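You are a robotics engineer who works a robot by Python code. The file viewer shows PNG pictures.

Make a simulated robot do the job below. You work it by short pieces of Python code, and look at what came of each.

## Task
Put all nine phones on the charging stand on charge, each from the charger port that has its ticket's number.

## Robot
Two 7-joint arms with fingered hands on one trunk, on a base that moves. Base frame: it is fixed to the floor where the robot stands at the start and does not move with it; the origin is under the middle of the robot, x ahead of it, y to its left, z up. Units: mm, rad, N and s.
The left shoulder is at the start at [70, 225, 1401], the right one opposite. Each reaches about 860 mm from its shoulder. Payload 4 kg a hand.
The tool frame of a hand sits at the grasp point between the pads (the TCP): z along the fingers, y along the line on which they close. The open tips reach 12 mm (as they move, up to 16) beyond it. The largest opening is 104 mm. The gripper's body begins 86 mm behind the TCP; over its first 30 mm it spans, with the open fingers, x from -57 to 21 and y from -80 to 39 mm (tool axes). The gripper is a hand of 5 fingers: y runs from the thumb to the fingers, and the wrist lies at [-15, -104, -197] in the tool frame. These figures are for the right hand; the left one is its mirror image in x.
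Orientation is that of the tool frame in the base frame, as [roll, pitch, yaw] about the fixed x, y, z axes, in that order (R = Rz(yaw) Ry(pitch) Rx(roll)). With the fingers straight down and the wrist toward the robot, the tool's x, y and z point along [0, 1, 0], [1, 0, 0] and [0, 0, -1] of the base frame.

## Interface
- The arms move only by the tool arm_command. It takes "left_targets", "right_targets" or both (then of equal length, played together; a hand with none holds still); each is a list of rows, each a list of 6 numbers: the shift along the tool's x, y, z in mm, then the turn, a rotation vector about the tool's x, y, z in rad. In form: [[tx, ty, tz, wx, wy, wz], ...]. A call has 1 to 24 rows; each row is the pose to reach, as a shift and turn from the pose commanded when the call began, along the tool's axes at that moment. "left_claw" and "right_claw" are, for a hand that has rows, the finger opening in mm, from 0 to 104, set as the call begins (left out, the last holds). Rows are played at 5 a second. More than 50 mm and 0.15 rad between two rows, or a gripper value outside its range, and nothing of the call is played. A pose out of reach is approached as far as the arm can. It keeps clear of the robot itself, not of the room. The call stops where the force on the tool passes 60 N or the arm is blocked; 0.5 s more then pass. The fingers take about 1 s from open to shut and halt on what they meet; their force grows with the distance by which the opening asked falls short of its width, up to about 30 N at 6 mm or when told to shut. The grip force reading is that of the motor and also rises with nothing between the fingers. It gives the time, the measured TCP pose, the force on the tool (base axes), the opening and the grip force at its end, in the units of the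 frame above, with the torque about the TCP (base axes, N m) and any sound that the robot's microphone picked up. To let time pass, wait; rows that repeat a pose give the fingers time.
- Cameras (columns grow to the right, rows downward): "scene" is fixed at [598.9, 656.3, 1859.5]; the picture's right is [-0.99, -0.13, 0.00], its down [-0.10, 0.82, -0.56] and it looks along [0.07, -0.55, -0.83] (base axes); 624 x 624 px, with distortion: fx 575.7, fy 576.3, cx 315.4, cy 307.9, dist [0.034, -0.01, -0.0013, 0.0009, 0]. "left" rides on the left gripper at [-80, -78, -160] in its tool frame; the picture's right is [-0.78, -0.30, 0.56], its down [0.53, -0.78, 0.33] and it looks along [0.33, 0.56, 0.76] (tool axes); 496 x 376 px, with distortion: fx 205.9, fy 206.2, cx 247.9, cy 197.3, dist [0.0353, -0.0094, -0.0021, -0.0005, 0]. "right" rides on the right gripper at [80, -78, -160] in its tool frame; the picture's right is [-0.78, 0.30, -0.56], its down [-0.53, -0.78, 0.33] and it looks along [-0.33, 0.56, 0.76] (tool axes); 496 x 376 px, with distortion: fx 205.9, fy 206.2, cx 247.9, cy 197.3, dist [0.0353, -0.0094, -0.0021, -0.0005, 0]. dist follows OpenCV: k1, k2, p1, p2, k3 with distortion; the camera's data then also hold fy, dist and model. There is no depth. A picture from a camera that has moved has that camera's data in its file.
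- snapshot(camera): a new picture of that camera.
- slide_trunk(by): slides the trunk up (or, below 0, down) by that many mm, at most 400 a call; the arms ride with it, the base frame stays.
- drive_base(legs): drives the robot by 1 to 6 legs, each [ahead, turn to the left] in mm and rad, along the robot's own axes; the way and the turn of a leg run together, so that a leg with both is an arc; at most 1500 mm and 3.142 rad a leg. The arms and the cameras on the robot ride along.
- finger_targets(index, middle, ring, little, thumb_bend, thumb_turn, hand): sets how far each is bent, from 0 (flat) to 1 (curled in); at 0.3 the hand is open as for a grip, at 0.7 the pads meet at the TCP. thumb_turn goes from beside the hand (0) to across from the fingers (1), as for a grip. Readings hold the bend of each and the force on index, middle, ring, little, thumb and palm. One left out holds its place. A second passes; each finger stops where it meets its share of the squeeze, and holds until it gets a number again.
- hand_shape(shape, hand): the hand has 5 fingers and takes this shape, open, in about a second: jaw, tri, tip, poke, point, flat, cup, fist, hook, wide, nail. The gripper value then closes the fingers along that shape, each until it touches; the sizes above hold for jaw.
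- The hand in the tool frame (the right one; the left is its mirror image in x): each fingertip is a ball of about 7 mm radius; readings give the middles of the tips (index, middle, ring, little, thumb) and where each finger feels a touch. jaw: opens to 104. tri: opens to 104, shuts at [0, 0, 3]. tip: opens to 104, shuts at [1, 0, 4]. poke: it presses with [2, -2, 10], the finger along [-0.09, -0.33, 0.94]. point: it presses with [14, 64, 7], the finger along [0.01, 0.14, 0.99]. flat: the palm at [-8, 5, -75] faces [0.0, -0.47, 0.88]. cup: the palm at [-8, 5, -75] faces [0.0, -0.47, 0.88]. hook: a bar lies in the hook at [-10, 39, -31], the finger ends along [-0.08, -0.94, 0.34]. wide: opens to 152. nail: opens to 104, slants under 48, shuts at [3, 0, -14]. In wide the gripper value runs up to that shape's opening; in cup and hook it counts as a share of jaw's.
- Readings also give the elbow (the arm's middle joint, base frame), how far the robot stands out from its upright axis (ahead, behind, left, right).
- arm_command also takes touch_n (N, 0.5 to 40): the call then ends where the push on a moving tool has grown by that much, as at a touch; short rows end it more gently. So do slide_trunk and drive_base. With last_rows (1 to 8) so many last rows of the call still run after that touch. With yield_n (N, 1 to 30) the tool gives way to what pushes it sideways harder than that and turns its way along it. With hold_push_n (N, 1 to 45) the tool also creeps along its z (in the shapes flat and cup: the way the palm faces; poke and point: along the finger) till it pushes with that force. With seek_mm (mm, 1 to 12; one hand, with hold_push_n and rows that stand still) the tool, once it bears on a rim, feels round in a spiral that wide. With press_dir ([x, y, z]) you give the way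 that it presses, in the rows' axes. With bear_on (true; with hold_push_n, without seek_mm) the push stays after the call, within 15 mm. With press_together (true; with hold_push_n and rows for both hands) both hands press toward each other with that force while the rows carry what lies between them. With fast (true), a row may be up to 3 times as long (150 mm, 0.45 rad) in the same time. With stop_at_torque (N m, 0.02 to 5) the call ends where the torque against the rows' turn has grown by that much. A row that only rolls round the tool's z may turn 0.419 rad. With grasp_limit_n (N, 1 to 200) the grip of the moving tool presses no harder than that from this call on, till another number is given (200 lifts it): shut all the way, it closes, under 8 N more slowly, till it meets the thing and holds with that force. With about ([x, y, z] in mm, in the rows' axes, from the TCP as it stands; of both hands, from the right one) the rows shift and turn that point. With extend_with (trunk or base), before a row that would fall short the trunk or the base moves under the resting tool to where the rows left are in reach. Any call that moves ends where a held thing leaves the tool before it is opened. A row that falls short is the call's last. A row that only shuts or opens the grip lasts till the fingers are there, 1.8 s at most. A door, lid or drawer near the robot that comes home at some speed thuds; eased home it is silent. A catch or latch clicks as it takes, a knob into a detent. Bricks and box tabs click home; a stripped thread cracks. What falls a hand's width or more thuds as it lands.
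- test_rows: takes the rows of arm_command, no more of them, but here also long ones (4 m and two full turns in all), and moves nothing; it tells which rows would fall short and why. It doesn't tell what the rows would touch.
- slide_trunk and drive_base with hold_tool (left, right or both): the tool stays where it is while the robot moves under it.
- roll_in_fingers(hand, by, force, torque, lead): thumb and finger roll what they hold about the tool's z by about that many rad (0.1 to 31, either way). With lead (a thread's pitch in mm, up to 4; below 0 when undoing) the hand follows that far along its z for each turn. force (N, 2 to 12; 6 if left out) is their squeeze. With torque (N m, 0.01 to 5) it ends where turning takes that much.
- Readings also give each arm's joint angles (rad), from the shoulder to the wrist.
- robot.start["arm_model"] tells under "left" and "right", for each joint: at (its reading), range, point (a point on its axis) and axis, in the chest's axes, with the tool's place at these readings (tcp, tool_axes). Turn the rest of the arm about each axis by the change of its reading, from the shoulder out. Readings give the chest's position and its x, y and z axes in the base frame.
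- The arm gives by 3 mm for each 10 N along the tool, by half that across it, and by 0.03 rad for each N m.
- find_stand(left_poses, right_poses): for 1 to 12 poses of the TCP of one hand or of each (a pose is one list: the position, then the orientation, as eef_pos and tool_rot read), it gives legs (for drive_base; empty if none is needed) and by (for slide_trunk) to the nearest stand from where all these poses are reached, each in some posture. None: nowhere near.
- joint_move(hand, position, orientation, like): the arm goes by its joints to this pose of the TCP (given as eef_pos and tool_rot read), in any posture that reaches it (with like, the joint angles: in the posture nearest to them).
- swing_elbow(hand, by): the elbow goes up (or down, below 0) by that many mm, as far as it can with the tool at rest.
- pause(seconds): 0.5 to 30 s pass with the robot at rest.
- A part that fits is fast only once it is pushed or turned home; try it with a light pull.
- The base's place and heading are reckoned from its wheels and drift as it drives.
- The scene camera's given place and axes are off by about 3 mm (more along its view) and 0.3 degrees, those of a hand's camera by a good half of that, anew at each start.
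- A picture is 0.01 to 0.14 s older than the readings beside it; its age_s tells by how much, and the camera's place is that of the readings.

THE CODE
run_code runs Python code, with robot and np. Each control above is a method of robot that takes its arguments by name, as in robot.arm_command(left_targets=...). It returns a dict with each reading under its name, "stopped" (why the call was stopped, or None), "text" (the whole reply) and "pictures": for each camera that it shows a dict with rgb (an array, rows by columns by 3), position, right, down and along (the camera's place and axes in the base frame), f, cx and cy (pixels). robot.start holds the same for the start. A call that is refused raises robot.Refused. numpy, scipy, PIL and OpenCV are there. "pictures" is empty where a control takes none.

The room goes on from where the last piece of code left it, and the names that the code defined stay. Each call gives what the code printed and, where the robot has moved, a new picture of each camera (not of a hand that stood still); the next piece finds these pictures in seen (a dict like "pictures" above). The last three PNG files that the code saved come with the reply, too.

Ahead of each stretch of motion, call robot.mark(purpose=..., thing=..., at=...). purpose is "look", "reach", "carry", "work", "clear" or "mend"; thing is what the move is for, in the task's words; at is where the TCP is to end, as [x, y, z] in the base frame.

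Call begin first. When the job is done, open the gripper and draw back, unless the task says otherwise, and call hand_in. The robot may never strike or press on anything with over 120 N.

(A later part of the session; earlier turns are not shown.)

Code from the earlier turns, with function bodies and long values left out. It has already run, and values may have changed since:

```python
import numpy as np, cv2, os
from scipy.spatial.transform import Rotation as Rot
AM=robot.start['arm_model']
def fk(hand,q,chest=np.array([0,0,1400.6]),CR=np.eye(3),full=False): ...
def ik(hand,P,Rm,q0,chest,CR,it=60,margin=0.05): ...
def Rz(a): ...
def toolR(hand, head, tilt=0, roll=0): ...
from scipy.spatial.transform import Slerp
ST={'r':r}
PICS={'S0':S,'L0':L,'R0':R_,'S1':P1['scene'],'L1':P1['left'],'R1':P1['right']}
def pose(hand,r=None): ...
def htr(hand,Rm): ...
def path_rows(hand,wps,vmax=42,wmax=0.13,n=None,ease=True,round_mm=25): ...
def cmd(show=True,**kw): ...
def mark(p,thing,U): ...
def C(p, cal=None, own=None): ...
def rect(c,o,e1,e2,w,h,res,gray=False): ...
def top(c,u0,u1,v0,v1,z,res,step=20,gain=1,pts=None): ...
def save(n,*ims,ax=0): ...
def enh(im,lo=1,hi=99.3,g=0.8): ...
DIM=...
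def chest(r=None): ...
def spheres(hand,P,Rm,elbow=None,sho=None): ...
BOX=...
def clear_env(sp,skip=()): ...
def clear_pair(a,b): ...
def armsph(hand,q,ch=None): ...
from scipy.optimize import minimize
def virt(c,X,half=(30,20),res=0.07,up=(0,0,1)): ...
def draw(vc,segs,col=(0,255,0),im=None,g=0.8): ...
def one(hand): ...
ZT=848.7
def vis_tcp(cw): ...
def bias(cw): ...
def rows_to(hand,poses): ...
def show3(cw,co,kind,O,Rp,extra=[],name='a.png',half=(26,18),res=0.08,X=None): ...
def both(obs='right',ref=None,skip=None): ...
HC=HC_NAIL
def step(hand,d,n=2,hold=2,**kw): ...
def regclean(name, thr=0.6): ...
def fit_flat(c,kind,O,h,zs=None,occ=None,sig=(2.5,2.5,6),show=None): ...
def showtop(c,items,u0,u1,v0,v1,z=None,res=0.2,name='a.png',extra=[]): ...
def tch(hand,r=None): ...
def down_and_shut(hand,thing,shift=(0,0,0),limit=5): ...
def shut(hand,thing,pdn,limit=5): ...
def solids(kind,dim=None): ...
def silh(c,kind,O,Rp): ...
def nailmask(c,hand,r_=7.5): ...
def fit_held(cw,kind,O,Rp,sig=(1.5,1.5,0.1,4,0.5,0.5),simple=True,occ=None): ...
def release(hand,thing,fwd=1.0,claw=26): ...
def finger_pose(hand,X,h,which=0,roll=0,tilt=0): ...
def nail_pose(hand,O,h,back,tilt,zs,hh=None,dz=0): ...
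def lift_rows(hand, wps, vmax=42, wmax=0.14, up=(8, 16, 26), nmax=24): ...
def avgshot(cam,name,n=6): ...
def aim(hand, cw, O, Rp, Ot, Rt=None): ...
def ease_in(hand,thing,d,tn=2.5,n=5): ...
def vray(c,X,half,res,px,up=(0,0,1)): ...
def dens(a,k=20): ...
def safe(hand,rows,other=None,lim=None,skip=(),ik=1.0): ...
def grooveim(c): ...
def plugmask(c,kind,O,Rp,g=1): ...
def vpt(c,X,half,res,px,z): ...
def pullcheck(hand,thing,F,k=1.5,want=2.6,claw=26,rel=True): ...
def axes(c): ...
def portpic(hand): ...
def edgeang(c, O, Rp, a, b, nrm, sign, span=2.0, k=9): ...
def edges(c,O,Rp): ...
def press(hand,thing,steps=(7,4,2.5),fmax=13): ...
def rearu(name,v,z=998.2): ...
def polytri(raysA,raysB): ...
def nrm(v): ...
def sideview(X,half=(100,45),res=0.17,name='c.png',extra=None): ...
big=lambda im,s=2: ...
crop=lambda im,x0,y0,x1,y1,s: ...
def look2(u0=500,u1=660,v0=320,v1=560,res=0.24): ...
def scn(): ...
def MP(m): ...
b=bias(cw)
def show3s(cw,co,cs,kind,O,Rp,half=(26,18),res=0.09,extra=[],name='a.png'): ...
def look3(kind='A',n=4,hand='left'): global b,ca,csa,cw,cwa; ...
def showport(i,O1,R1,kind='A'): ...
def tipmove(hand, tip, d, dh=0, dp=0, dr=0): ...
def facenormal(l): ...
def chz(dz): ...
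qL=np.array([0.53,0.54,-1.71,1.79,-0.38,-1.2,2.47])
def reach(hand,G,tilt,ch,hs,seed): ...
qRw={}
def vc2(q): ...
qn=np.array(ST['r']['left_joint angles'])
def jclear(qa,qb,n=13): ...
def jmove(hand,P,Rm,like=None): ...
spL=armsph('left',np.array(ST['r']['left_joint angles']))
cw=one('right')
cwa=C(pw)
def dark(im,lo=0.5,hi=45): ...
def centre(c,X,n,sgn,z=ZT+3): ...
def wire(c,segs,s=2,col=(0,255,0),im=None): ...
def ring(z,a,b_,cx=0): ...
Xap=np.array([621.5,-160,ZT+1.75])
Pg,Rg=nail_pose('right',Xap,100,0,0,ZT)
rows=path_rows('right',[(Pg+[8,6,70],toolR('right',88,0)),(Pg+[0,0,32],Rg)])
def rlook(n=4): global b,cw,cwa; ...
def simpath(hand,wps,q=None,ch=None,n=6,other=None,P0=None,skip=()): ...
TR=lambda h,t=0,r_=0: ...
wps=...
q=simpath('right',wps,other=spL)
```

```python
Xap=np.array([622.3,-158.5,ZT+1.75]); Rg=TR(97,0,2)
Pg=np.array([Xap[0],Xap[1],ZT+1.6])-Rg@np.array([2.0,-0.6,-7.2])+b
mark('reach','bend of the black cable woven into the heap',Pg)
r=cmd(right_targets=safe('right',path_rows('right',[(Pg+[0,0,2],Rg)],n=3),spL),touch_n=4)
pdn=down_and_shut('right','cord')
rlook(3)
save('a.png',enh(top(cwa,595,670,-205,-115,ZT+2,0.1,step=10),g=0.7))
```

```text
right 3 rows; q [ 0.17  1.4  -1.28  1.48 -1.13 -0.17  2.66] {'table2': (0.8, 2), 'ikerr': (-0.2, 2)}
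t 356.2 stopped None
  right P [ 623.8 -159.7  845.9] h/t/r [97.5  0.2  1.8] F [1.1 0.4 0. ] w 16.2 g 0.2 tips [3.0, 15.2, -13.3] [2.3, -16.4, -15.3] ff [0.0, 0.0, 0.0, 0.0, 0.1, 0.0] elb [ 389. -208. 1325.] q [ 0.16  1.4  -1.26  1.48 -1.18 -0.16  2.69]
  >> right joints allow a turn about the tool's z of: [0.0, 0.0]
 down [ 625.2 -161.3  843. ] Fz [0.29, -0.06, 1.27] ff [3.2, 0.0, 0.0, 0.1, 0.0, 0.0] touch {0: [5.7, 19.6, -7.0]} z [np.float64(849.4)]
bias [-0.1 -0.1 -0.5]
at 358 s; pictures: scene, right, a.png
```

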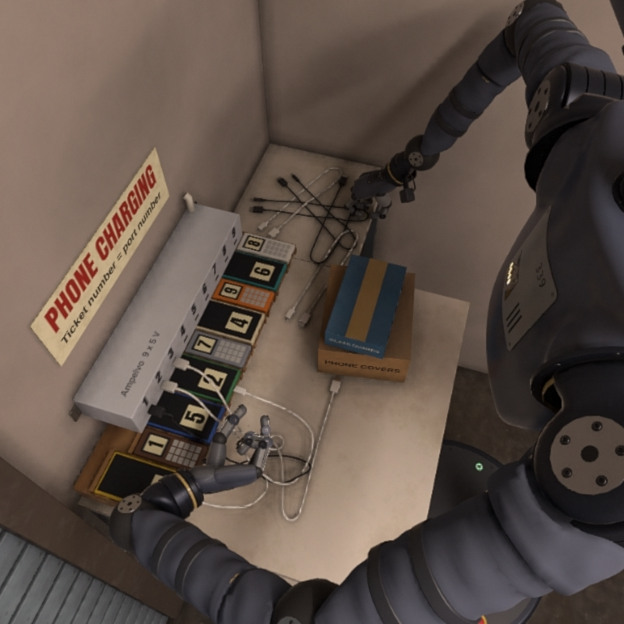

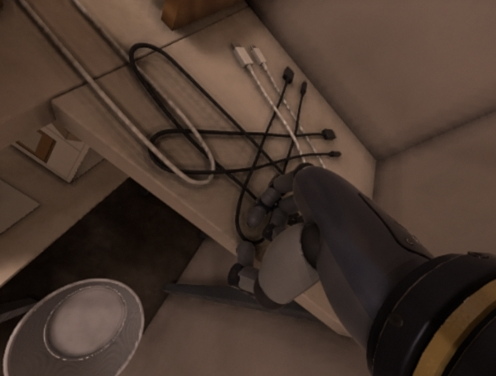

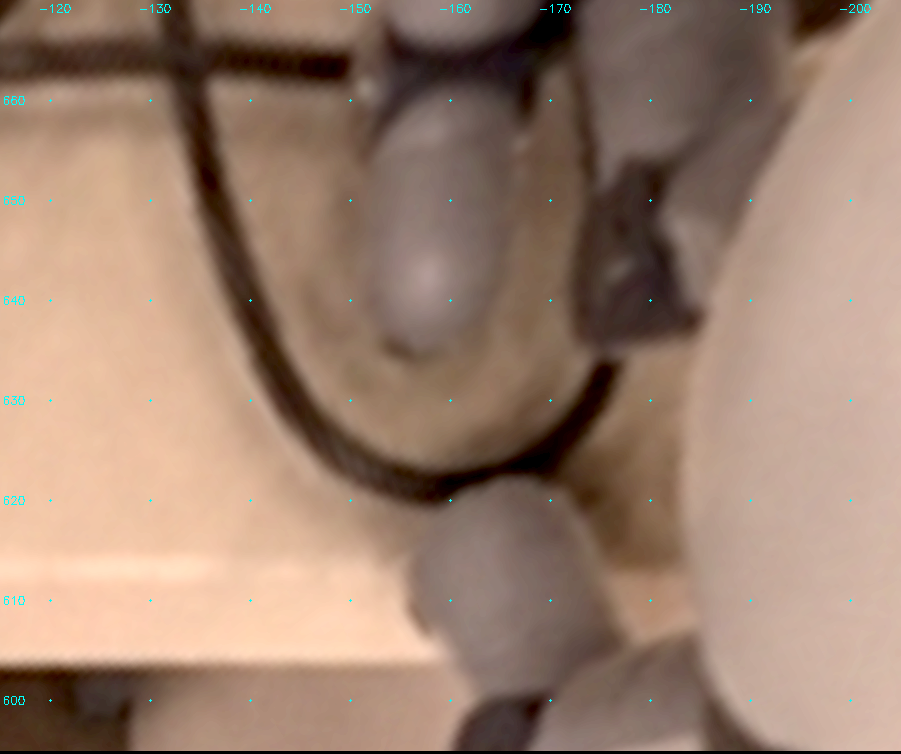

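```python
mark('work','pinch the bend of the black cable',pose('right')[0])
row=path_rows('right',[(pose('right')[0]+[-1.5,0,0],TR(97.5,0,0))],n=1)
r=cmd(right_targets=row*7,right_claw=0.,grasp_limit_n=14,hold_push_n=2.5,press_dir=pdn); print(tch('right'))
rlook(3)
save('a.png',enh(top(cwa,595,670,-205,-115,ZT+2,0.1,step=10),g=0.7))
```

```text
t 359.9 stopped None
  right P [ 622.1 -161.4  844.7] h/t/r [97.2 -0.2  0.4] F [ 0.1 -1.2  2.6] w 0.1 g 14.3 tips [4.6, 5.1, -13.5] [2.7, -6.9, -13.5] ff [0.4, 0.0, 0.0, 0.0, 0.1, 0.0] elb [ 389. -210. 1320.] q [ 0.13  1.39 -1.25  1.47 -1.23 -0.2   2.74]
  >> right joints allow a turn about the tool's z of: [0.0, 0.0]
{0: [8.5, 8.1, -6.0]}
bias [-0.7 -0.1  0.4]
at 360 s; pictures: scene, right, a.png
```

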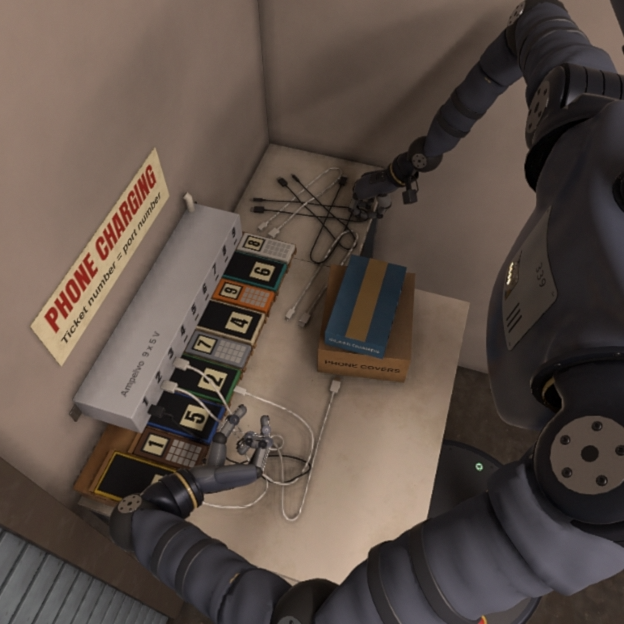

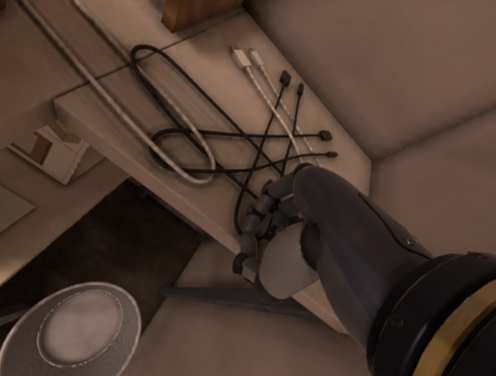

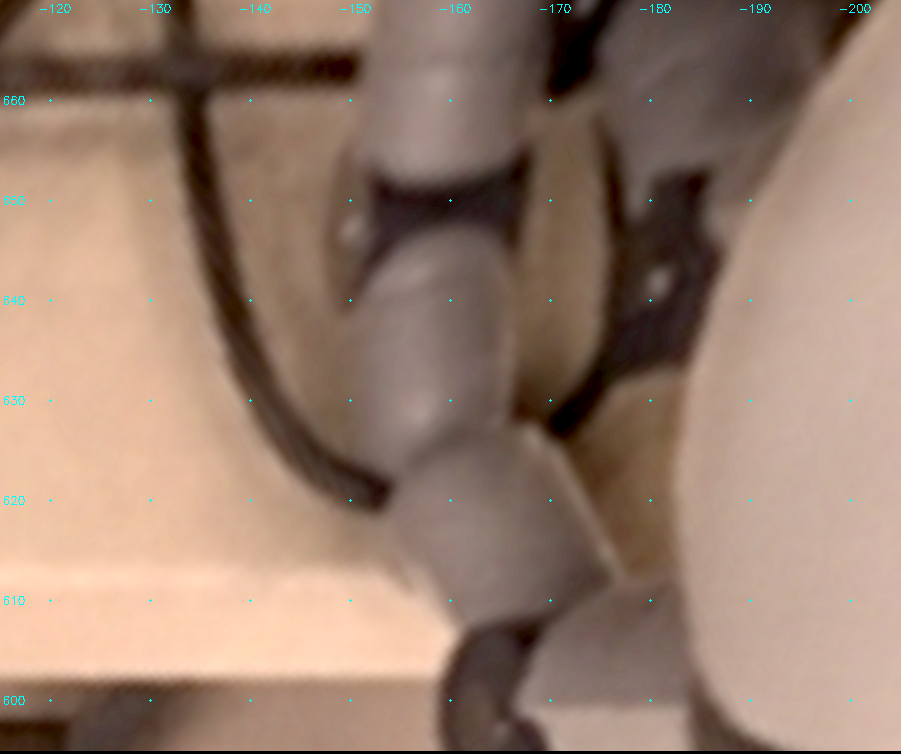

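```python
P,Rm=pose('right'); T=np.array([545,-172,872.])
mark('carry','black cable: draw it out of the weave',[450,-180,990])
rows=rows_to('right',[(P+[0,0,5],TR(97,-1,1)),(P+[-4,0,11],TR(97,-3,3)),(P+[-16,-2,15],TR(97.5,-5,5.5)),(P+[-34,-5,18],TR(98,-7,8)),(P+[-54,-8,22],TR(99,-8,11)),(P+[-70,-10,26],TR(99.5,-8,13)),(T,TR(100,-8,14))])
r=cmd(right_targets=safe('right',rows,spL))
rlook(2); cs=scn()
def heap(name='a.png',z=ZT+3): save(name,enh(top(cs,520,930,-335,80,z,0.4),g=0.9))
heap()
```

```text
right 7 rows; q [ 0.41  1.56 -1.61  1.73 -0.15 -0.27  1.59] {'table2': (5.4, 0), 'ikerr': (-0.3, 1)}
t 362.0 stopped None
  right P [ 544.1 -172.3  871.5] h/t/r [100.1  -7.7  14. ] F [ 0.2  0.4 -0.4] w 0.1 g 14.2 tips [4.6, 4.4, -12.8] [2.7, -6.9, -13.5] ff [0.1, 0.1, 0.0, 0.0, 0.0, 0.1] elb [ 381. -220. 1371.] q [ 0.39  1.56 -1.59  1.73 -0.16 -0.27  1.61]
  >> right joints allow a turn about the tool's z of: [2.618, -0.175]
bias [-0.5 -0.3  0.7]
at 363 s; pictures: scene, right, a.png
```

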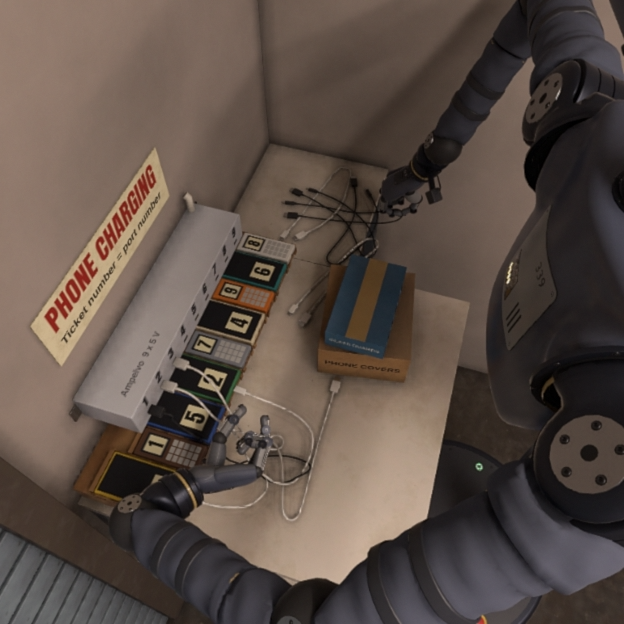

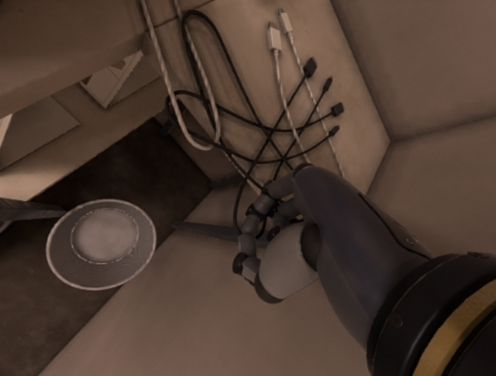

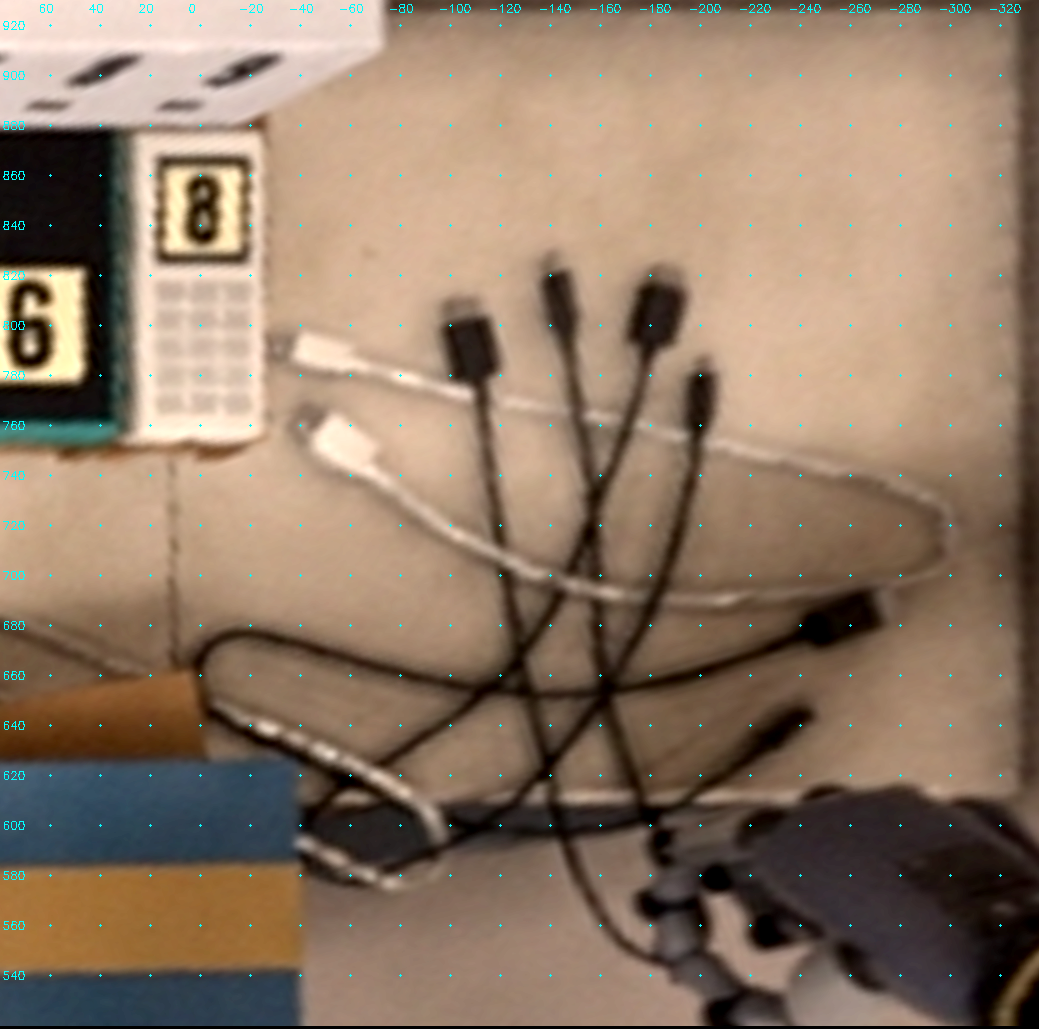

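```python
TIPL=np.array([-14,63,0.])
HCP=[c_ for i,c_ in enumerate(HC) if i not in (5,6)]+[((10,35,-70),(14,63,0),9)]
def spheresP(hand,P,Rm,elbow,sho):
    global HC
    h=HC; HC=HCP
    try: return spheres(hand,P,Rm,elbow,sho)
    finally: HC=h
def pincost(q,X,ch,oth,det=False):
    P,Rm,pts,_=fk('left',q,ch[0],ch[1],True); sp=spheresP('left',P,Rm,pts[3],pts[1]); tip=P+Rm@TIPL
    env=clear_env(sp,skip=('table2','table')); cl=min(clear_pair(sp,o) for o in oth)
    ang=np.degrees(np.arccos(-(Rm@np.array([0,0.14,0.99]))[2]))
    rg=np.array(AM['left']['range'])
    c=((tip-X)**2).sum()*0.5+sum(max(0,22-v)**2 for v in env.values())*0.03+max(0,35-cl)**2*0.03+(ang/15)**2+(np.maximum(0,0.15-np.minimum(q-rg[:,0],rg[:,1]-q))**2).sum()*200+max(0,0.45-q[3])**2*60+0.3*((q-qn)**2).sum()
    if det: return c,tip,P,Rm,ang,{k:int(v) for k,v in env.items() if v<40},cl,pts[3]
    return c
qn=np.array(ST['r']['left_joint angles']); qr=np.array(ST['r']['right_joint angles']); rg=np.array(AM['left']['range']); rng=np.random.default_rng(0)
PINS={}
for dz in (-200,-270):
    ch=chz(dz)
    q=qr
    for s in np.linspace(0,1,8): q,e=ik('right',*pose('right'),q,*chz(dz*s),margin=0.0)
    print('dz',dz,'right now',q.round(2),round(e,1),{k:int(v) for k,v in clear_env(armsph('right',q,ch)).items() if v<50})
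    for X,Pr in (([700,-135,ZT+12],[605,-152,850]),([670,-135,ZT+12],[575,-152,855])):
        q2,e=ik('right',np.array(Pr,float),TR(100,-5,8),q,*ch,margin=0.0); oth=[armsph('right',q2,ch)]
        Q=[np.clip(np.array([1.2,-0.1,-1.2,0.6,0,-0.5,0])+rng.normal(0,0.9,7),rg[:,0],rg[:,1]) for _ in range(500)]; cs_=[pincost(q_,np.array(X),ch,oth) for q_ in Q]; outs=[]
        for i in np.argsort(cs_)[:6]:
            s=minimize(pincost,Q[i],args=(np.array(X),ch,oth),method='SLSQP',bounds=rg,options=dict(maxiter=120,eps=1e-3)); outs.append((s.fun,s.x))
        outs.sort(key=lambda t:t[0]); PINS[(dz,X[0])]=outs
        for c_,q_ in outs[:2]:
            c,tip,P,Rm,ang,env,cl,el=pincost(q_,np.array(X),ch,oth,True); print('  ',X[:2],'%.1f'%c,q_.round(2),'tip',tip.round(0),'htr',htr('left',Rm).round(0),'ang %.0f'%ang,env,'other %.0f'%cl,'elb',el.round(0))
```

```text
dz -200 right now [ 0.13  2.17 -1.2   2.16  0.42 -0.12  1.23] 0.0 {'table2': 37}
   [700, -135] 1486.2 [ 0.79 -0.4  -1.57  0.95 -0.02 -0.21  0.85] tip [685. -92. 872.] htr [-155.   -1.   36.] ang 44 {'stand': 15, 'blue': -52, 'brown': -56, 'cordsC': 16} other 36 elb [501. 435. 992.]
   [700, -135] 1504.5 [ 0.86 -0.4  -1.57  0.92  1.06 -0.24  0.8 ] tip [688. -89. 873.] htr [-121.   52.    9.] ang 55 {'stand': 16, 'blue': -49, 'brown': -45, 'cordsC': 25} other 40 elb [ 514.  437. 1005.]
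   [670, -135] 1120.9 [ 0.7  -0.4  -1.55  0.98 -0.55 -0.2   0.75] tip [ 658. -100.  868.] htr [177. -37.  34.] ang 55 {'blue': -45, 'brown': -69, 'cordsC': 13} other 34 elb [482. 433. 974.]
   [670, -135] 1129.3 [ 0.78 -0.4  -1.57  0.99 -0.44 -0.12  0.05] tip [660. -99. 871.] htr [152. -69.  11.] ang 71 {'stand': 28, 'blue': -56, 'brown': -54, 'cordsC': 18} other 35 elb [499. 435. 989.]
dz -270 right now [ 0.05  2.42 -1.14  2.22  0.52  0.06  1.26] 0.1 {'table2': 37}
   [700, -135] 987.5 [ 0.96 -0.4  -1.61  0.99 -0.2  -0.13  0.84] tip [ 691. -101.  866.] htr [-180.  -27.   39.] ang 53 {'stand': 14, 'blue': -32, 'brown': -59, 'cordsC': -13} other 35 elb [532. 439. 959.]
   [700, -135] 987.9 [ 0.96 -0.4  -1.61  0.99 -0.14 -0.13  0.84] tip [ 691. -101.  866.] htr [-176.  -22.   40.] ang 52 {'stand': 13, 'blue': -32, 'brown': -59, 'cordsC': -14} other 35 elb [532. 439. 958.]
   [670, -135] 736.2 [ 0.7  -0.4  -1.53  1.01 -0.94 -0.15  2.04] tip [ 660. -106.  860.] htr [-132.   32.   43.] ang 58 {'blue': 16, 'brown': -65, 'cordsC': -2} other 34 elb [483. 433. 904.]
   [670, -135] 780.1 [ 0.95 -0.4  -1.61  1.02  0.94 -0.19  0.7 ] tip [ 666. -107.  865.] htr [-133.   41.   25.] ang 52 {'stand': 27, 'blue': -34, 'brown': -62, 'cordsC': -13} other 37 elb [531. 439. 957.]
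at 363 s; pictures: none, as the robot has not moved
```

```python
import time
print(BOX); print(DIM)
cs=scn()
save('a.png',enh(top(cs,350,940,-340,640,ZT+3,0.9),g=0.9))
heap('b.png')
```

```text
{'table': ([643, 320, 833.7], [288, 308, 15], 0), 'table2': ([770, -165, 834.0], [160, 170, 15], 0), 'stand': ([832, 311, 882], [97, 302, 31.5], 0), 'charger': ([879, 298, 1004], [52, 220, 31], 0), 'wall': ([1030, 200, 1200], [100, 1500, 1200], 0), 'wallR': ([500, -432, 1200], [900, 100, 1200], 0), 'blue': ([547, 158, 960], [56, 92, 22], 0.7), 'brown': ([543.7, 152, 893.5], [85, 100, 44.5], 10.2), 'frame': ([915, 680, 1200], [28, 35, 1200], 0), 'pipe': ([910, 95, 1060], [14, 14, 28], 0), 'cordsA': ([780, 437, 975], [42, 55, 25], 0), 'cordsB': ([715, 450, 915], [30, 70, 50], 0), 'cordsC': ([620, 460, 880], [70, 100, 35], 0)}
{'C': {'body': (21, 11.5, 6.3), 'metal': (6.8, 8.3, 2.8)}, 'A': {'body': (22.3, 15.5, 8), 'metal': (9.5, 12, 4.4)}, 'B': {'body': (19.5, 7.7, 7.7), 'metal': (9.6, 5.3, 5.3)}, 'K': {'body': (22.3, 14.4, 7.4), 'metal': (9.8, 12, 4.4)}}
at 366 s; pictures: a.png, b.png
```

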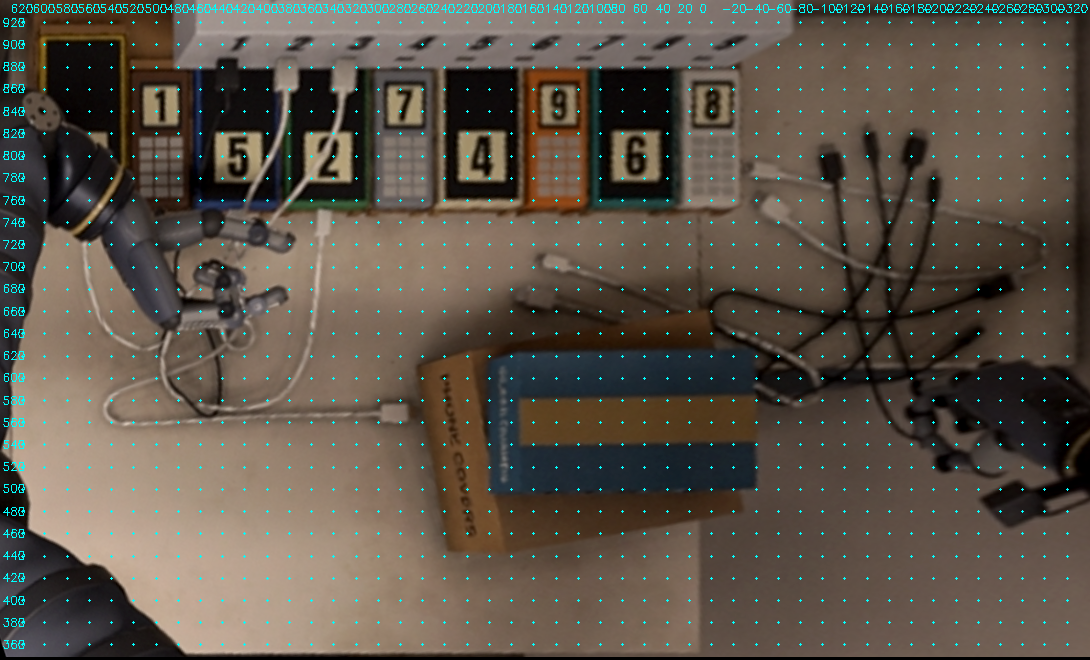

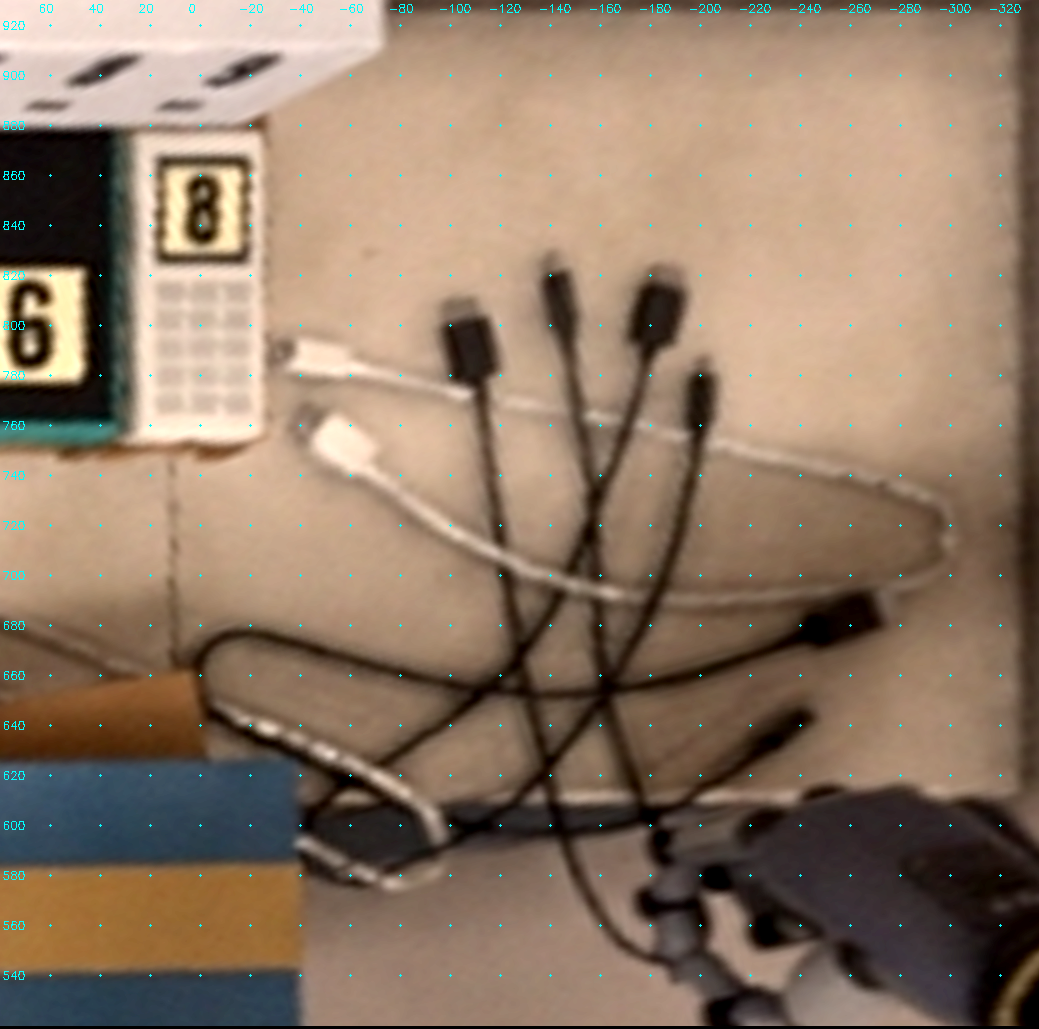

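```python
r=ST['r']
print(r['text'])
save('a.png',cv2.resize(enh(cs['rgb'],g=0.7),None,fx=1.7,fy=1.7,interpolation=cv2.INTER_CUBIC))
cw=one('right'); save('b.png',cv2.resize(enh(cw['rgb'],g=0.7),None,fx=2.2,fy=2.2,interpolation=cv2.INTER_CUBIC))
print(AM['left']['range'])
```

```text
time: 362.0
left_eef_pos: [732.9, 317.0, 1008.2]
left_tool_rot: [-1.363, -1.055, 2.775]
left_force: [-0.3, -0.6, -0.9]
left_wrist_torque: [0.0, 0.01, -0.02]
left_width: 22.5
left_grip_force: 0.1
left_shape: tip
left_bend: [0.59, 0.93, 0.95, 0.96, 0.61, 1.0]
left_finger forces: [0.1, 0.1, 0.0, 0.1, 0.0, 0.1]
left_fingertips: [[0.2, 19.2, 3.8], [7.5, -4.1, -46.8], [25.4, -6.1, -55.5], [36.3, -7.6, -62.0], [-0.2, -19.6, 2.8]]
left_joint angles: [0.787, 0.464, -1.185, 0.887, 2.278, -1.737, 2.178]
left_elbow: [598.7, 609.6, 1189.2]
right_eef_pos: [502.2, -271.1, 871.5]
right_tool_rot: [-2.896, 0.13, 1.591]
right_force: [0.3, 0.3, -0.4]
right_wrist_torque: [-0.04, -0.03, -0.01]
right_width: 0.1
right_grip_force: 14.2
right_shape: nail
right_bend: [0.76, 1.0, 1.0, 1.0, 0.51, 1.0]
right_finger forces: [0.1, 0.1, 0.0, 0.0, 0.0, 0.1]
right_fingertips: [[4.6, 4.4, -12.8], [-8.7, -3.4, -57.9], [-24.6, -4.3, -65.6], [-37.3, -5.6, -70.0], [2.7, -6.9, -13.5]]
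right_joint angles: [0.387, 1.555, -1.59, 1.731, -0.159, -0.271, 1.606]
right_elbow: [333.4, -288.0, 1370.8]
right joints allow a turn about the tool's z of: [2.618, -0.175]
trunk travel left (down, up): [-895.0, 45.0]
robot x, y, heading: [288.4, 274.4, -0.059]
stands out: [611.0, 270.0, 430.0, 611.0]
chest position: [289.3, 272.2, 1399.1]
chest axes: [[0.9984, -0.0568, -0.0002], [0.0568, 0.9984, 0.0002], [0.0002, -0.0003, 1.0]]
[[-1.15192, 2.96706], [-0.40143, 2.56563], [-2.56563, 2.56563], [0.03491, 2.51327], [-2.86234, 2.86234], [-2.00713, 2.00713], [-3.00197, 3.00197]]
at 369 s; pictures: a.png, b.png
```

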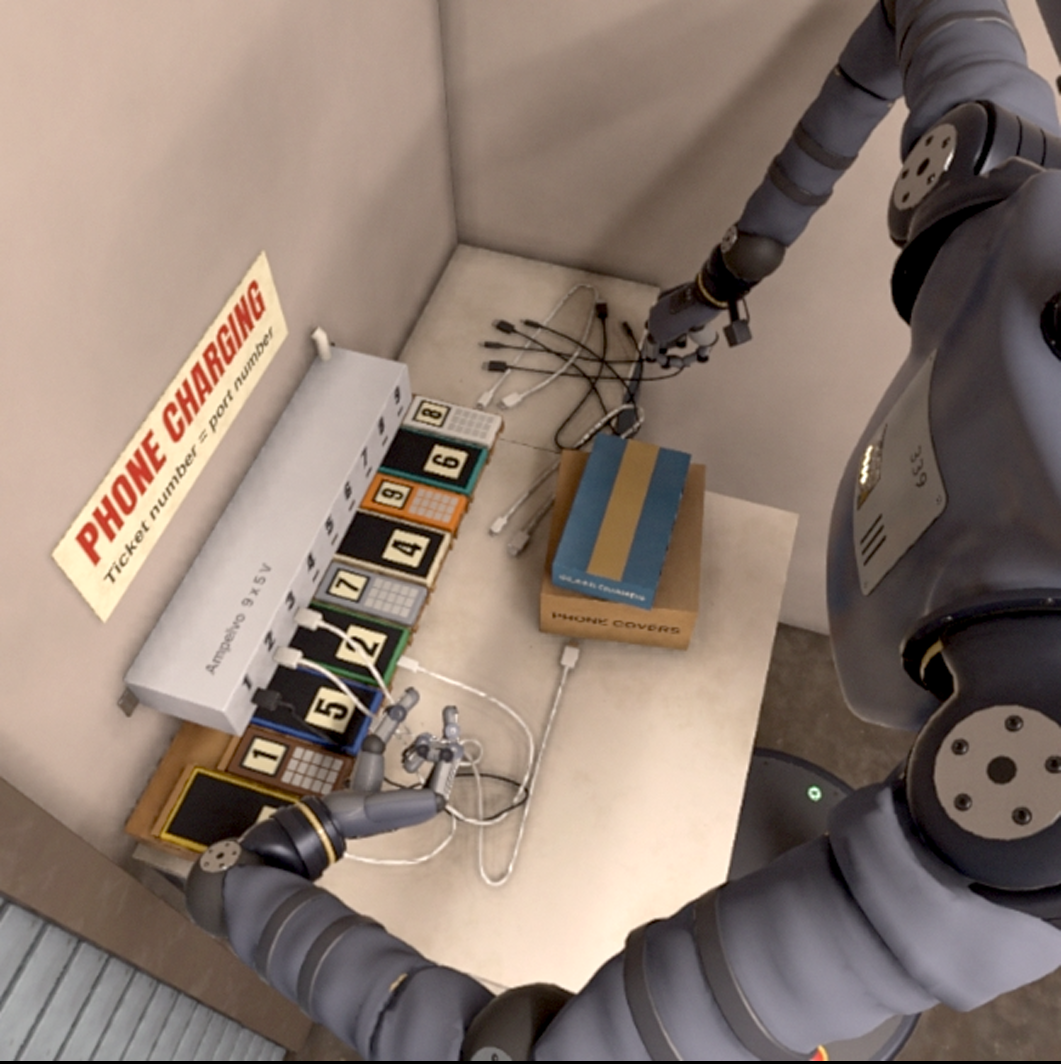

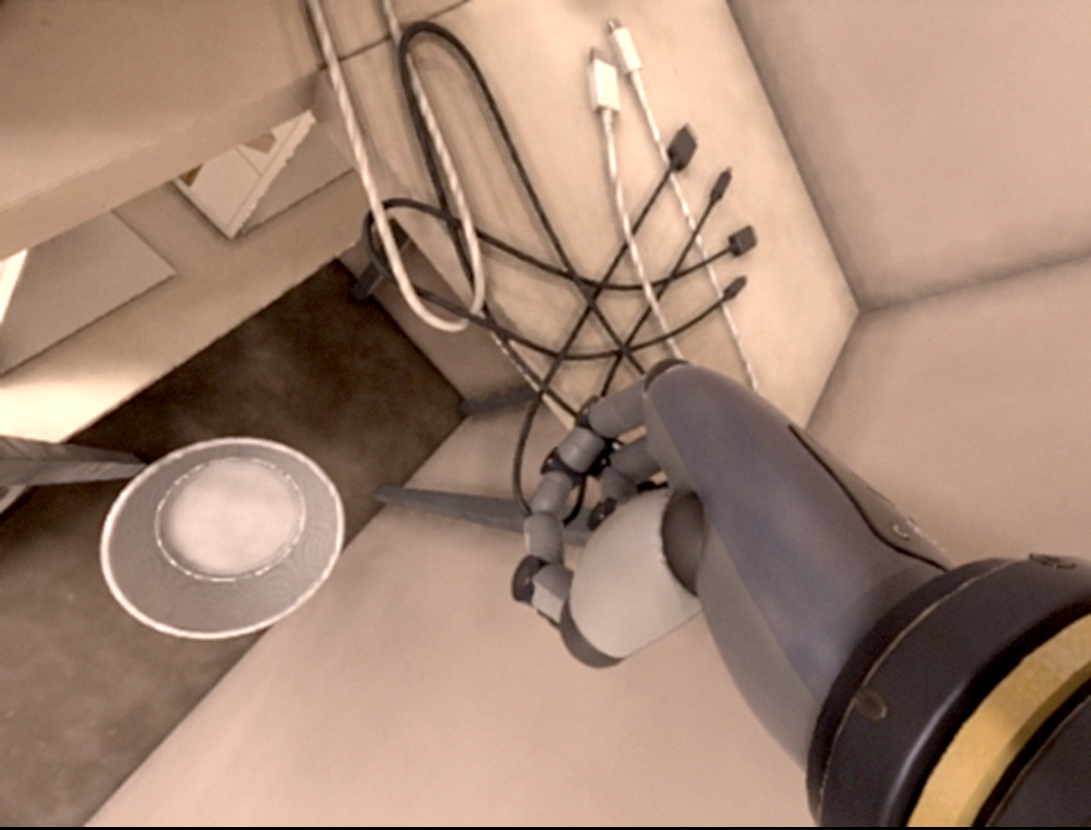

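```python
def chx(dth=0,dz=0,du=0,dv=0):
    c=chest(); return (c[0]+[du,dv,dz],Rz(dth)@c[1])
qLs=[np.array(ST['r']['left_joint angles']),np.array(qL),np.array([0.9,0.0,-0.5,1.0,0.5,0.0,0.5]),np.array([1.0,0.2,-1.2,0.8,1.0,-0.5,0.0])]
def best(hand,G,ch,hs,tilts=(0,),rolls=(0,),seeds=None,skip=('table','table2')):
    out=[]
    for h in hs:
        bb=None
        for t in tilts:
            for ro in rolls:
                Rm=toolR(hand,h,t,ro)
                for sd in seeds:
                    q,e=ik(hand,np.array(G,float),Rm,sd,ch[0],ch[1],margin=0.04,it=80)
                    if e<1:
                        env=clear_env(armsph(hand,q,ch),skip=skip); m=min(env.values())
                        if bb is None or m>bb[0]: bb=(round(m),min(env,key=env.get),t,ro,q)
                        break
        if bb: out.append((h,)+bb)
    return out
t0=time.time()
for dth in (-20,-30,-40):
  for dz in (0,-100,-200):
    ch=chx(dth,dz)
    for G in [(680,0,845),(690,-110,845)]:
        o=best('left',G,ch,[-180,-150,-120,-90,-60],seeds=qLs[2:4])
        print(dth,dz,G,[(x[0],x[1],x[2]) for x in o])
print(time.time()-t0)
```

```text
-20 0 (680, 0, 845) [(-150, -7, 'stand')]
-20 0 (690, -110, 845) []
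-20 -100 (680, 0, 845) [(-180, 6, 'blue'), (-150, -7, 'stand'), (-120, -9, 'blue')]
-20 -100 (690, -110, 845) []
-20 -200 (680, 0, 845) [(-180, 6, 'blue'), (-150, -17, 'blue'), (-120, -32, 'blue')]
-20 -200 (690, -110, 845) []
-30 0 (680, 0, 845) [(-180, 6, 'blue'), (-150, -7, 'stand'), (-120, -8, 'blue')]
-30 0 (690, -110, 845) []
-30 -100 (680, 0, 845) [(-180, 6, 'blue'), (-150, -7, 'stand'), (-120, -8, 'blue'), (-90, 7, 'stand')]
-30 -100 (690, -110, 845) []
-30 -200 (680, 0, 845) [(-180, 6, 'blue'), (-150, -28, 'blue'), (-120, -55, 'blue'), (-90, -47, 'blue')]
-30 -200 (690, -110, 845) [(-180, 52, 'stand'), (-150, 0, 'blue')]
-40 0 (680, 0, 845) [(-180, 6, 'blue'), (-150, -7, 'stand'), (-120, -8, 'blue'), (-90, 7, 'stand')]
-40 0 (690, -110, 845) []
-40 -100 (680, 0, 845) [(-180, 6, 'blue'), (-150, -7, 'stand'), (-120, -9, 'blue'), (-90, -1, 'blue'), (-60, 4, 'stand')]
-40 -100 (690, -110, 845) [(-180, 52, 'stand'), (-150, 26, 'blue'), (-120, 28, 'blue')]
-40 -200 (680, 0, 845) [(-180, 6, 'blue'), (-150, -33, 'cordsC'), (-120, -56, 'blue'), (-90, -58, 'blue')]
-40 -200 (690, -110, 845) [(-180, 52, 'stand'), (-150, -35, 'blue'), (-120, -53, 'blue'), (-90, 29, 'blue')]
12.581327199935913
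at 369 s; pictures: none, as the robot has not moved
```

```python
print(HC)
save('a.png',enh(top(cs,590,770,-20,360,ZT+3,0.35),g=0.9))
vc=virt(cw,np.array([625,-60,852.]),(95,70),0.18,up=(0,-1,0)); save('b.png',draw(vc,[]))
q0=np.array(qRw[1]) if not isinstance(qRw,dict) else None
print(qRw)
ch=chest()
for h in (0,15,30,40,50,60,72):
    row=[]
    for ro in (-6,0,6):
      for t in (0,6):
        P,Rg=nail_pose('right',np.array([706,142,852.]),72,15,t,ZT,hh=h); Rg=toolR('right',h,t,ro)
        sp=spheres('right',P,Rg); d=clear_env(sp,skip=('table','table2'))
        row.append((ro,t,{k:int(v) for k,v in d.items() if v<12}))
    print(h,row)
```

```text
[((-15, -104, -197), (-15, -104, -197), 50), ((-15, -104, -197), (-15, -50, -125), 42), ((0, -35, -110), (8, 22, -68), 20), ((-35, -35, -110), (-42, 22, -72), 18), ((-18, -35, -110), (-18, 22, -70), 20), ((10, 25, -65), (5, 42, -35), 12), ((5, 42, -35), (2, 14, -14), 9), ((-10, 25, -65), (-10, 20, -28), 11), ((-27, 25, -65), (-27, 18, -33), 11), ((-44, 25, -70), (-42, 14, -42), 10), ((3, -35, -95), (2, -45, -45), 19), ((2, -45, -45), (1, -40, -20), 12), ((1, -40, -20), (1, -15, -15), 9), ((83, -84, -168), (83, -84, -168), 25), ((83, -84, -168), (15, -85, -172), 11)]
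{7: array([ 0.84,  0.07, -1.43,  1.13,  0.62, -1.93,  2.79]), 4: array([ 0.79,  0.26, -1.37,  1.32,  0.57, -1.95,  2.75]), 9: array([ 0.67,  0.41, -1.22,  1.46,  0.45, -1.97,  2.64]), 8: array([ 0.62,  0.74, -1.19,  1.6 ,  0.49, -1.81,  2.55])}
0 [(-6, 0, {'stand': 6, 'brown': 2}), (-6, 6, {'brown': -3}), (0, 0, {'stand': 6, 'brown': 1}), (0, 6, {'brown': -5}), (6, 0, {'stand': 6, 'brown': 0}), (6, 6, {'brown': -6})]
15 [(-6, 0, {'stand': 2, 'brown': 6}), (-6, 6, {'stand': 8, 'blue': 3, 'brown': -2}), (0, 0, {'stand': 0, 'brown': 6}), (0, 6, {'stand': 7, 'blue': 10, 'brown': 0}), (6, 0, {'stand': 0, 'brown': 7}), (6, 6, {'stand': 5, 'brown': 0})]
30 [(-6, 0, {'stand': -1, 'blue': 0, 'brown': -3}), (-6, 6, {'stand': 1, 'blue': -13, 'brown': -13}), (0, 0, {'stand': -4, 'blue': 10, 'brown': 3}), (0, 6, {'stand': 0, 'blue': -2, 'brown': -6}), (6, 0, {'stand': -7, 'brown': 9}), (6, 6, {'stand': -2, 'blue': 6, 'brown': 0})]
40 [(-6, 0, {'stand': -6, 'blue': -10, 'brown': -9}), (-6, 6, {'stand': -4, 'blue': -19, 'brown': -17}), (0, 0, {'stand': -9, 'blue': 2, 'brown': -1}), (0, 6, {'stand': -7, 'blue': -9, 'brown': -9}), (6, 0, {'stand': -11, 'brown': 6}), (6, 6, {'stand': -9, 'blue': 2, 'brown': -1})]
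50 [(-6, 0, {'stand': -11, 'blue': -16, 'brown': -14}), (-6, 6, {'stand': -9, 'blue': -25, 'brown': -19}), (0, 0, {'stand': -14, 'blue': -3, 'brown': -4}), (0, 6, {'stand': -12, 'blue': -13, 'brown': -11}), (6, 0, {'stand': -16, 'blue': 9, 'brown': 4}), (6, 6, {'stand': -14, 'blue': 0, 'brown': -3})]
60 [(-6, 0, {'stand': -14, 'blue': -22, 'brown': -16}), (-6, 6, {'stand': -13, 'blue': -29, 'brown': -20}), (0, 0, {'stand': -17, 'blue': -8, 'brown': -7}), (0, 6, {'stand': -16, 'blue': -15, 'brown': -12}), (6, 0, {'stand': -20, 'blue': 6, 'brown': 2}), (6, 6, {'stand': -19, 'blue': -1, 'brown': -3})]
72 [(-6, 0, {'stand': -17, 'blue': -26, 'brown': -17}), (-6, 6, {'stand': -16, 'blue': -31, 'brown': -20}), (0, 0, {'stand': -20, 'blue': -10, 'brown': -8}), (0, 6, {'stand': -19, 'blue': -15, 'brown': -12}), (6, 0, {'stand': -24, 'blue': 5, 'brown': 1}), (6, 6, {'stand': -23, 'blue': 0, 'brown': -3})]
at 369 s; pictures: a.png, b.png
```

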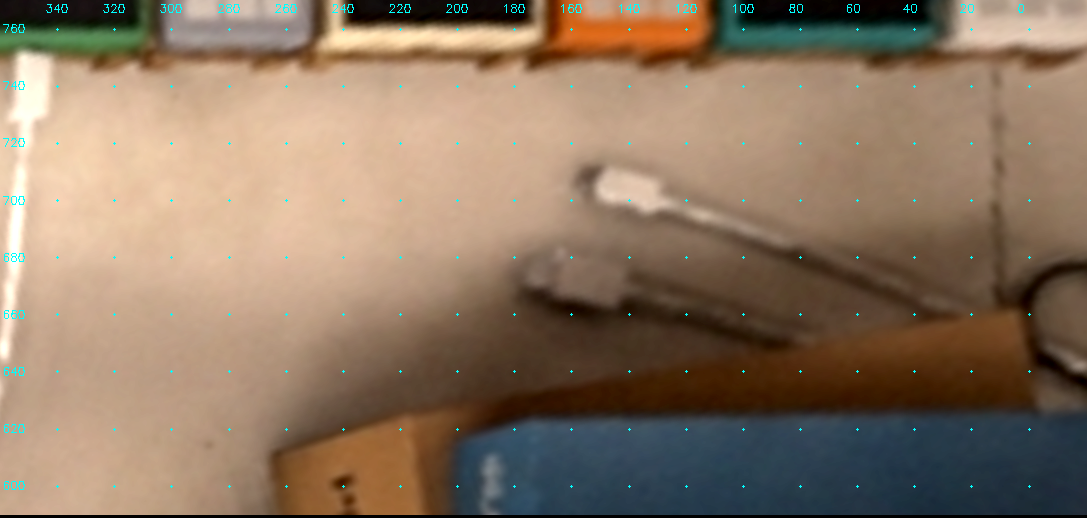

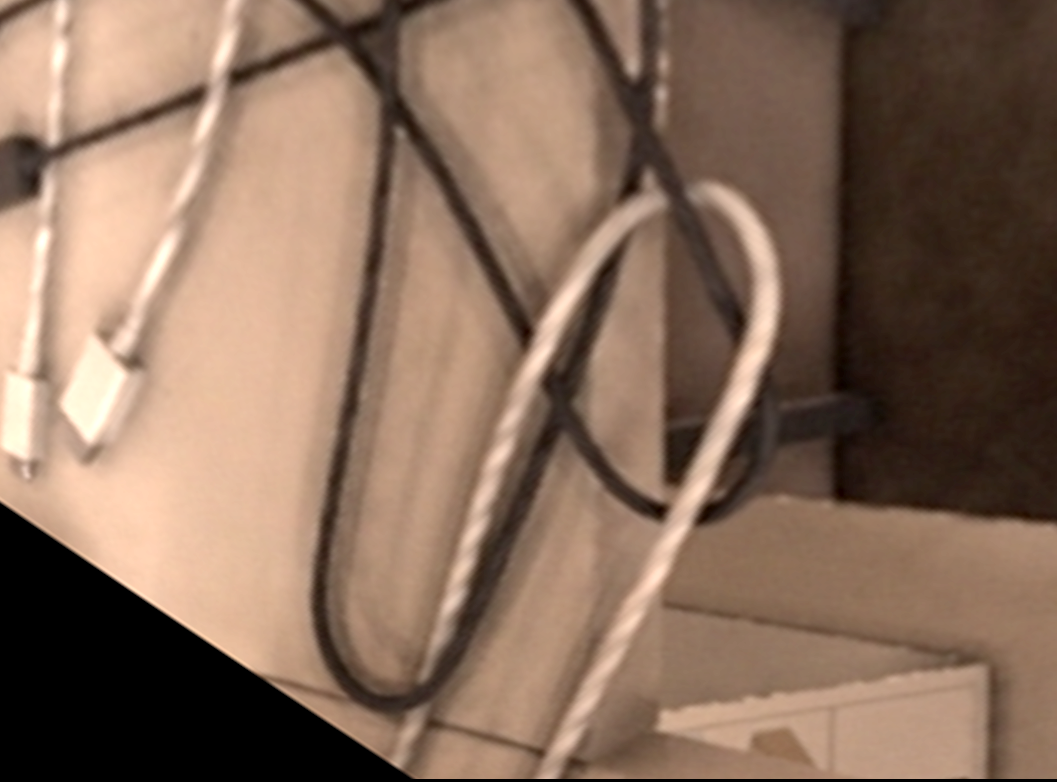

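```python
# graspable map in Z1 for the right hand: best clearance over roll for headings 90, 75, 60
for h in (100,90,75,60):
    print('heading',h)
    for u in range(700,570,-15):
        row=[]
        for v in range(370,240,-15):
            bb=-99
            for ro in (0,6,10):
                P,Rg=nail_pose('right',np.array([u,v,852.]),h,0,0,ZT); Rg=toolR('right',h,0,ro)
                d=clear_env(spheres('right',P,Rg),skip=('table','table2','cordsA','cordsB','cordsC')); bb=max(bb,min(d.values()))
            row.append('%4d'%bb)
        print(u,''.join(row))
    print('  v',''.join('%4d'%v for v in range(370,240,-15)))
P,Rm=pose('right')
G,Rg=nail_pose('right',np.array([742,-262,852.]),80,0,-8,ZT); Rg=TR(80,-8,10); print(G)
q=simpath('right',[(P+[0,0,-15],Rm),(P+[0,0,50],Rm),(G+[-40,10,70],TR(85,-8,12)),(G+[0,0,30],Rg),(G,Rg)],other=spL)
```

```text
heading 100
700  -18 -18 -18 -18 -18 -18 -18 -18 -18
685   -3  -3  -3  -3  -3  -7  -7  -7  -7
670   11  11  11   7   4   1  -4  -4  -5
655   26  26  22  15   2  -8 -15 -16 -16
640   41  34  23  12   0 -13 -24 -27 -27
625   49  36  23  11  -2 -17 -32 -42 -42
610   49  34  20   6  -5 -17 -32 -47 -49
595   49  34  19   4 -10 -17 -32 -47 -49
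580   50  35  20   5  -9 -23 -32 -47 -49
  v  370 355 340 325 310 295 280 265 250
heading 90
700  -20 -20 -20 -20 -20 -20 -20 -20 -20
685   -5  -5  -5  -5  -5  -7  -8  -8  -8
670    9   9   9   9   6   2  -5  -7  -7
655   24  24  23  17   7  -5 -14 -18 -18
640   39  36  27  15   2 -11 -24 -30 -30
625   49  36  21   8  -1 -13 -28 -43 -45
610   48  33  18   3  -9 -13 -28 -43 -49
595   45  31  16   1 -12 -18 -27 -42 -49
580   43  28  14   0 -14 -26 -28 -42 -49
  v  370 355 340 325 310 295 280 265 250
heading 75
700  -19 -19 -19 -19 -19 -19 -19 -19 -19
685   -4  -4  -4  -4  -4  -4  -6  -8  -8
670   10  10  10  10  10   4  -1  -8 -10
655   25  25  25  19  11   0 -10 -18 -20
640   40  36  25  13   3  -5 -15 -30 -33
625   46  32  19   5  -5  -8 -18 -30 -45
610   40  27  13   0 -12 -17 -23 -30 -45
595   39  24   9  -5 -17 -26 -27 -33 -44
580   41  26  11  -2 -17 -32 -36 -37 -45
  v  370 355 340 325 310 295 280 265 250
heading 60
700  -16 -16 -16 -16 -16 -16 -16 -16 -16
685   -1  -1  -1  -1  -1  -1  -1  -2  -5
670   13  13  13  13  13  10   5  -3  -9
655   28  28  28  20  10   6  -5 -15 -19
640   43  33  21  10   0  -5 -11 -18 -32
625   39  24  12   1  -9 -17 -17 -23 -32
610   37  22   7  -7 -17 -25 -26 -28 -33
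595   39  24  10  -4 -19 -31 -35 -36 -39
580   42  27  12  -2 -16 -31 -41 -47 -49
  v  370 355 340 325 310 295 280 265 250
[ 742.93 -264.19  843.36]
[ 544. -172.  856.] [100.  -8.  14.] [ 0.37  1.52 -1.59  1.68 -0.23 -0.26  1.67] err 0.2 dq 0.01 {'table2': 24}
[ 544. -172.  922.] [100.  -8.  14.] [ 0.38  1.7  -1.52  1.87  0.05 -0.26  1.41] err 0.2 dq 0.05 {'table2': 33}
[ 703. -254.  913.] [85. -8. 12.] [ 0.39  1.39 -1.1   1.28  1.29 -0.43  0.25] err 0.3 dq 0.28 {'wallR': 25}
[ 743. -264.  873.] [80. -8. 10.] [ 0.46  1.19 -1.08  0.99  1.3  -0.44  0.17] err 0.1 dq 0.05 {'table2': 26, 'wallR': 12}
[ 743. -264.  843.] [80. -8. 10.] [ 0.46  1.1  -1.07  0.86  1.37 -0.4   0.06] err 0.3 dq 0.03 {'table2': -3, 'wallR': 12}
at 369 s; pictures: none, as the robot has not moved
```

```python
pl=avgshot('left','Lq',4); cl=C(pl)
im=rect(cl,[690,400,930],[-1,0,0],[0,0,-1],320,200,0.3)
im=np.ascontiguousarray(enh(im,g=0.7))
for u in range(540,850,20):
    for z in range(840,1030,20): cv2.circle(im,(int((850-u)/0.3),int((1030-z)/0.3)),1,(0,255,255),-1)
    cv2.putText(im,str(u),(int((850-u)/0.3)-12,12),0,0.38,(0,255,255),1)
for z in range(840,1030,20): cv2.putText(im,str(z),(2,int((1030-z)/0.3)),0,0.38,(0,255,255),1)
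save('a.png',im); save('b.png',cv2.resize(enh(pl['rgb'],g=0.7),None,fx=2.2,fy=2.2,interpolation=cv2.INTER_CUBIC))
ch=chest()
for G in [(690,-50,845),(700,-80,845),(680,-20,845),(660,-250,845),(700,-200,845)]:
    print(G,reach('right',G,0,ch,list(range(0,-125,-15)),qRw[8]))
```

```text
(690, -50, 845) {0: np.float64(26.226733184237887), -15: np.float64(16.30362640790353), -30: np.float64(10.568480986117226), -45: np.float64(11.925918116986264), -60: np.float64(18.959708649173272), -75: np.float64(22.734765555248018), -90: None, -105: np.float64(25.457588509196093), -120: np.float64(22.25927706975917)}
(700, -80, 845) {0: np.float64(36.00602151425962), -15: np.float64(31.805404885080634), -30: np.float64(30.01254864439578), -45: np.float64(29.795589343902435), -60: np.float64(34.14827683655871), -75: np.float64(41.63291780694925), -90: np.float64(43.983340895374326), -105: np.float64(41.70165633653642), -120: np.float64(35.38638782503713)}
(680, -20, 845) {0: np.float64(11.982951979498353), -15: np.float64(16.899841318762476), -30: np.float64(11.774982818970784), -45: np.float64(2.7647912777719057), -60: np.float64(-1.8855622151164262), -75: None, -90: None, -105: np.float64(20.772307101797097), -120: np.float64(18.809827600032882)}
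(660, -250, 845) {0: np.float64(28.020004180425246), -15: np.float64(28.154806314383904), -30: np.float64(31.150803632295265), -45: np.float64(36.80823839076072), -60: np.float64(27.13327026244241), -75: np.float64(-1.336541938145615), -90: None, -105: None, -120: None}
(700, -200, 845) {0: np.float64(78.00137118889336), -15: np.float64(78.14781836076884), -30: np.float64(81.14249441925153), -45: np.float64(86.79838277883934), -60: np.float64(77.14186654389215), -75: None, -90: None, -105: None, -120: None}
at 373 s; pictures: a.png, b.png
```

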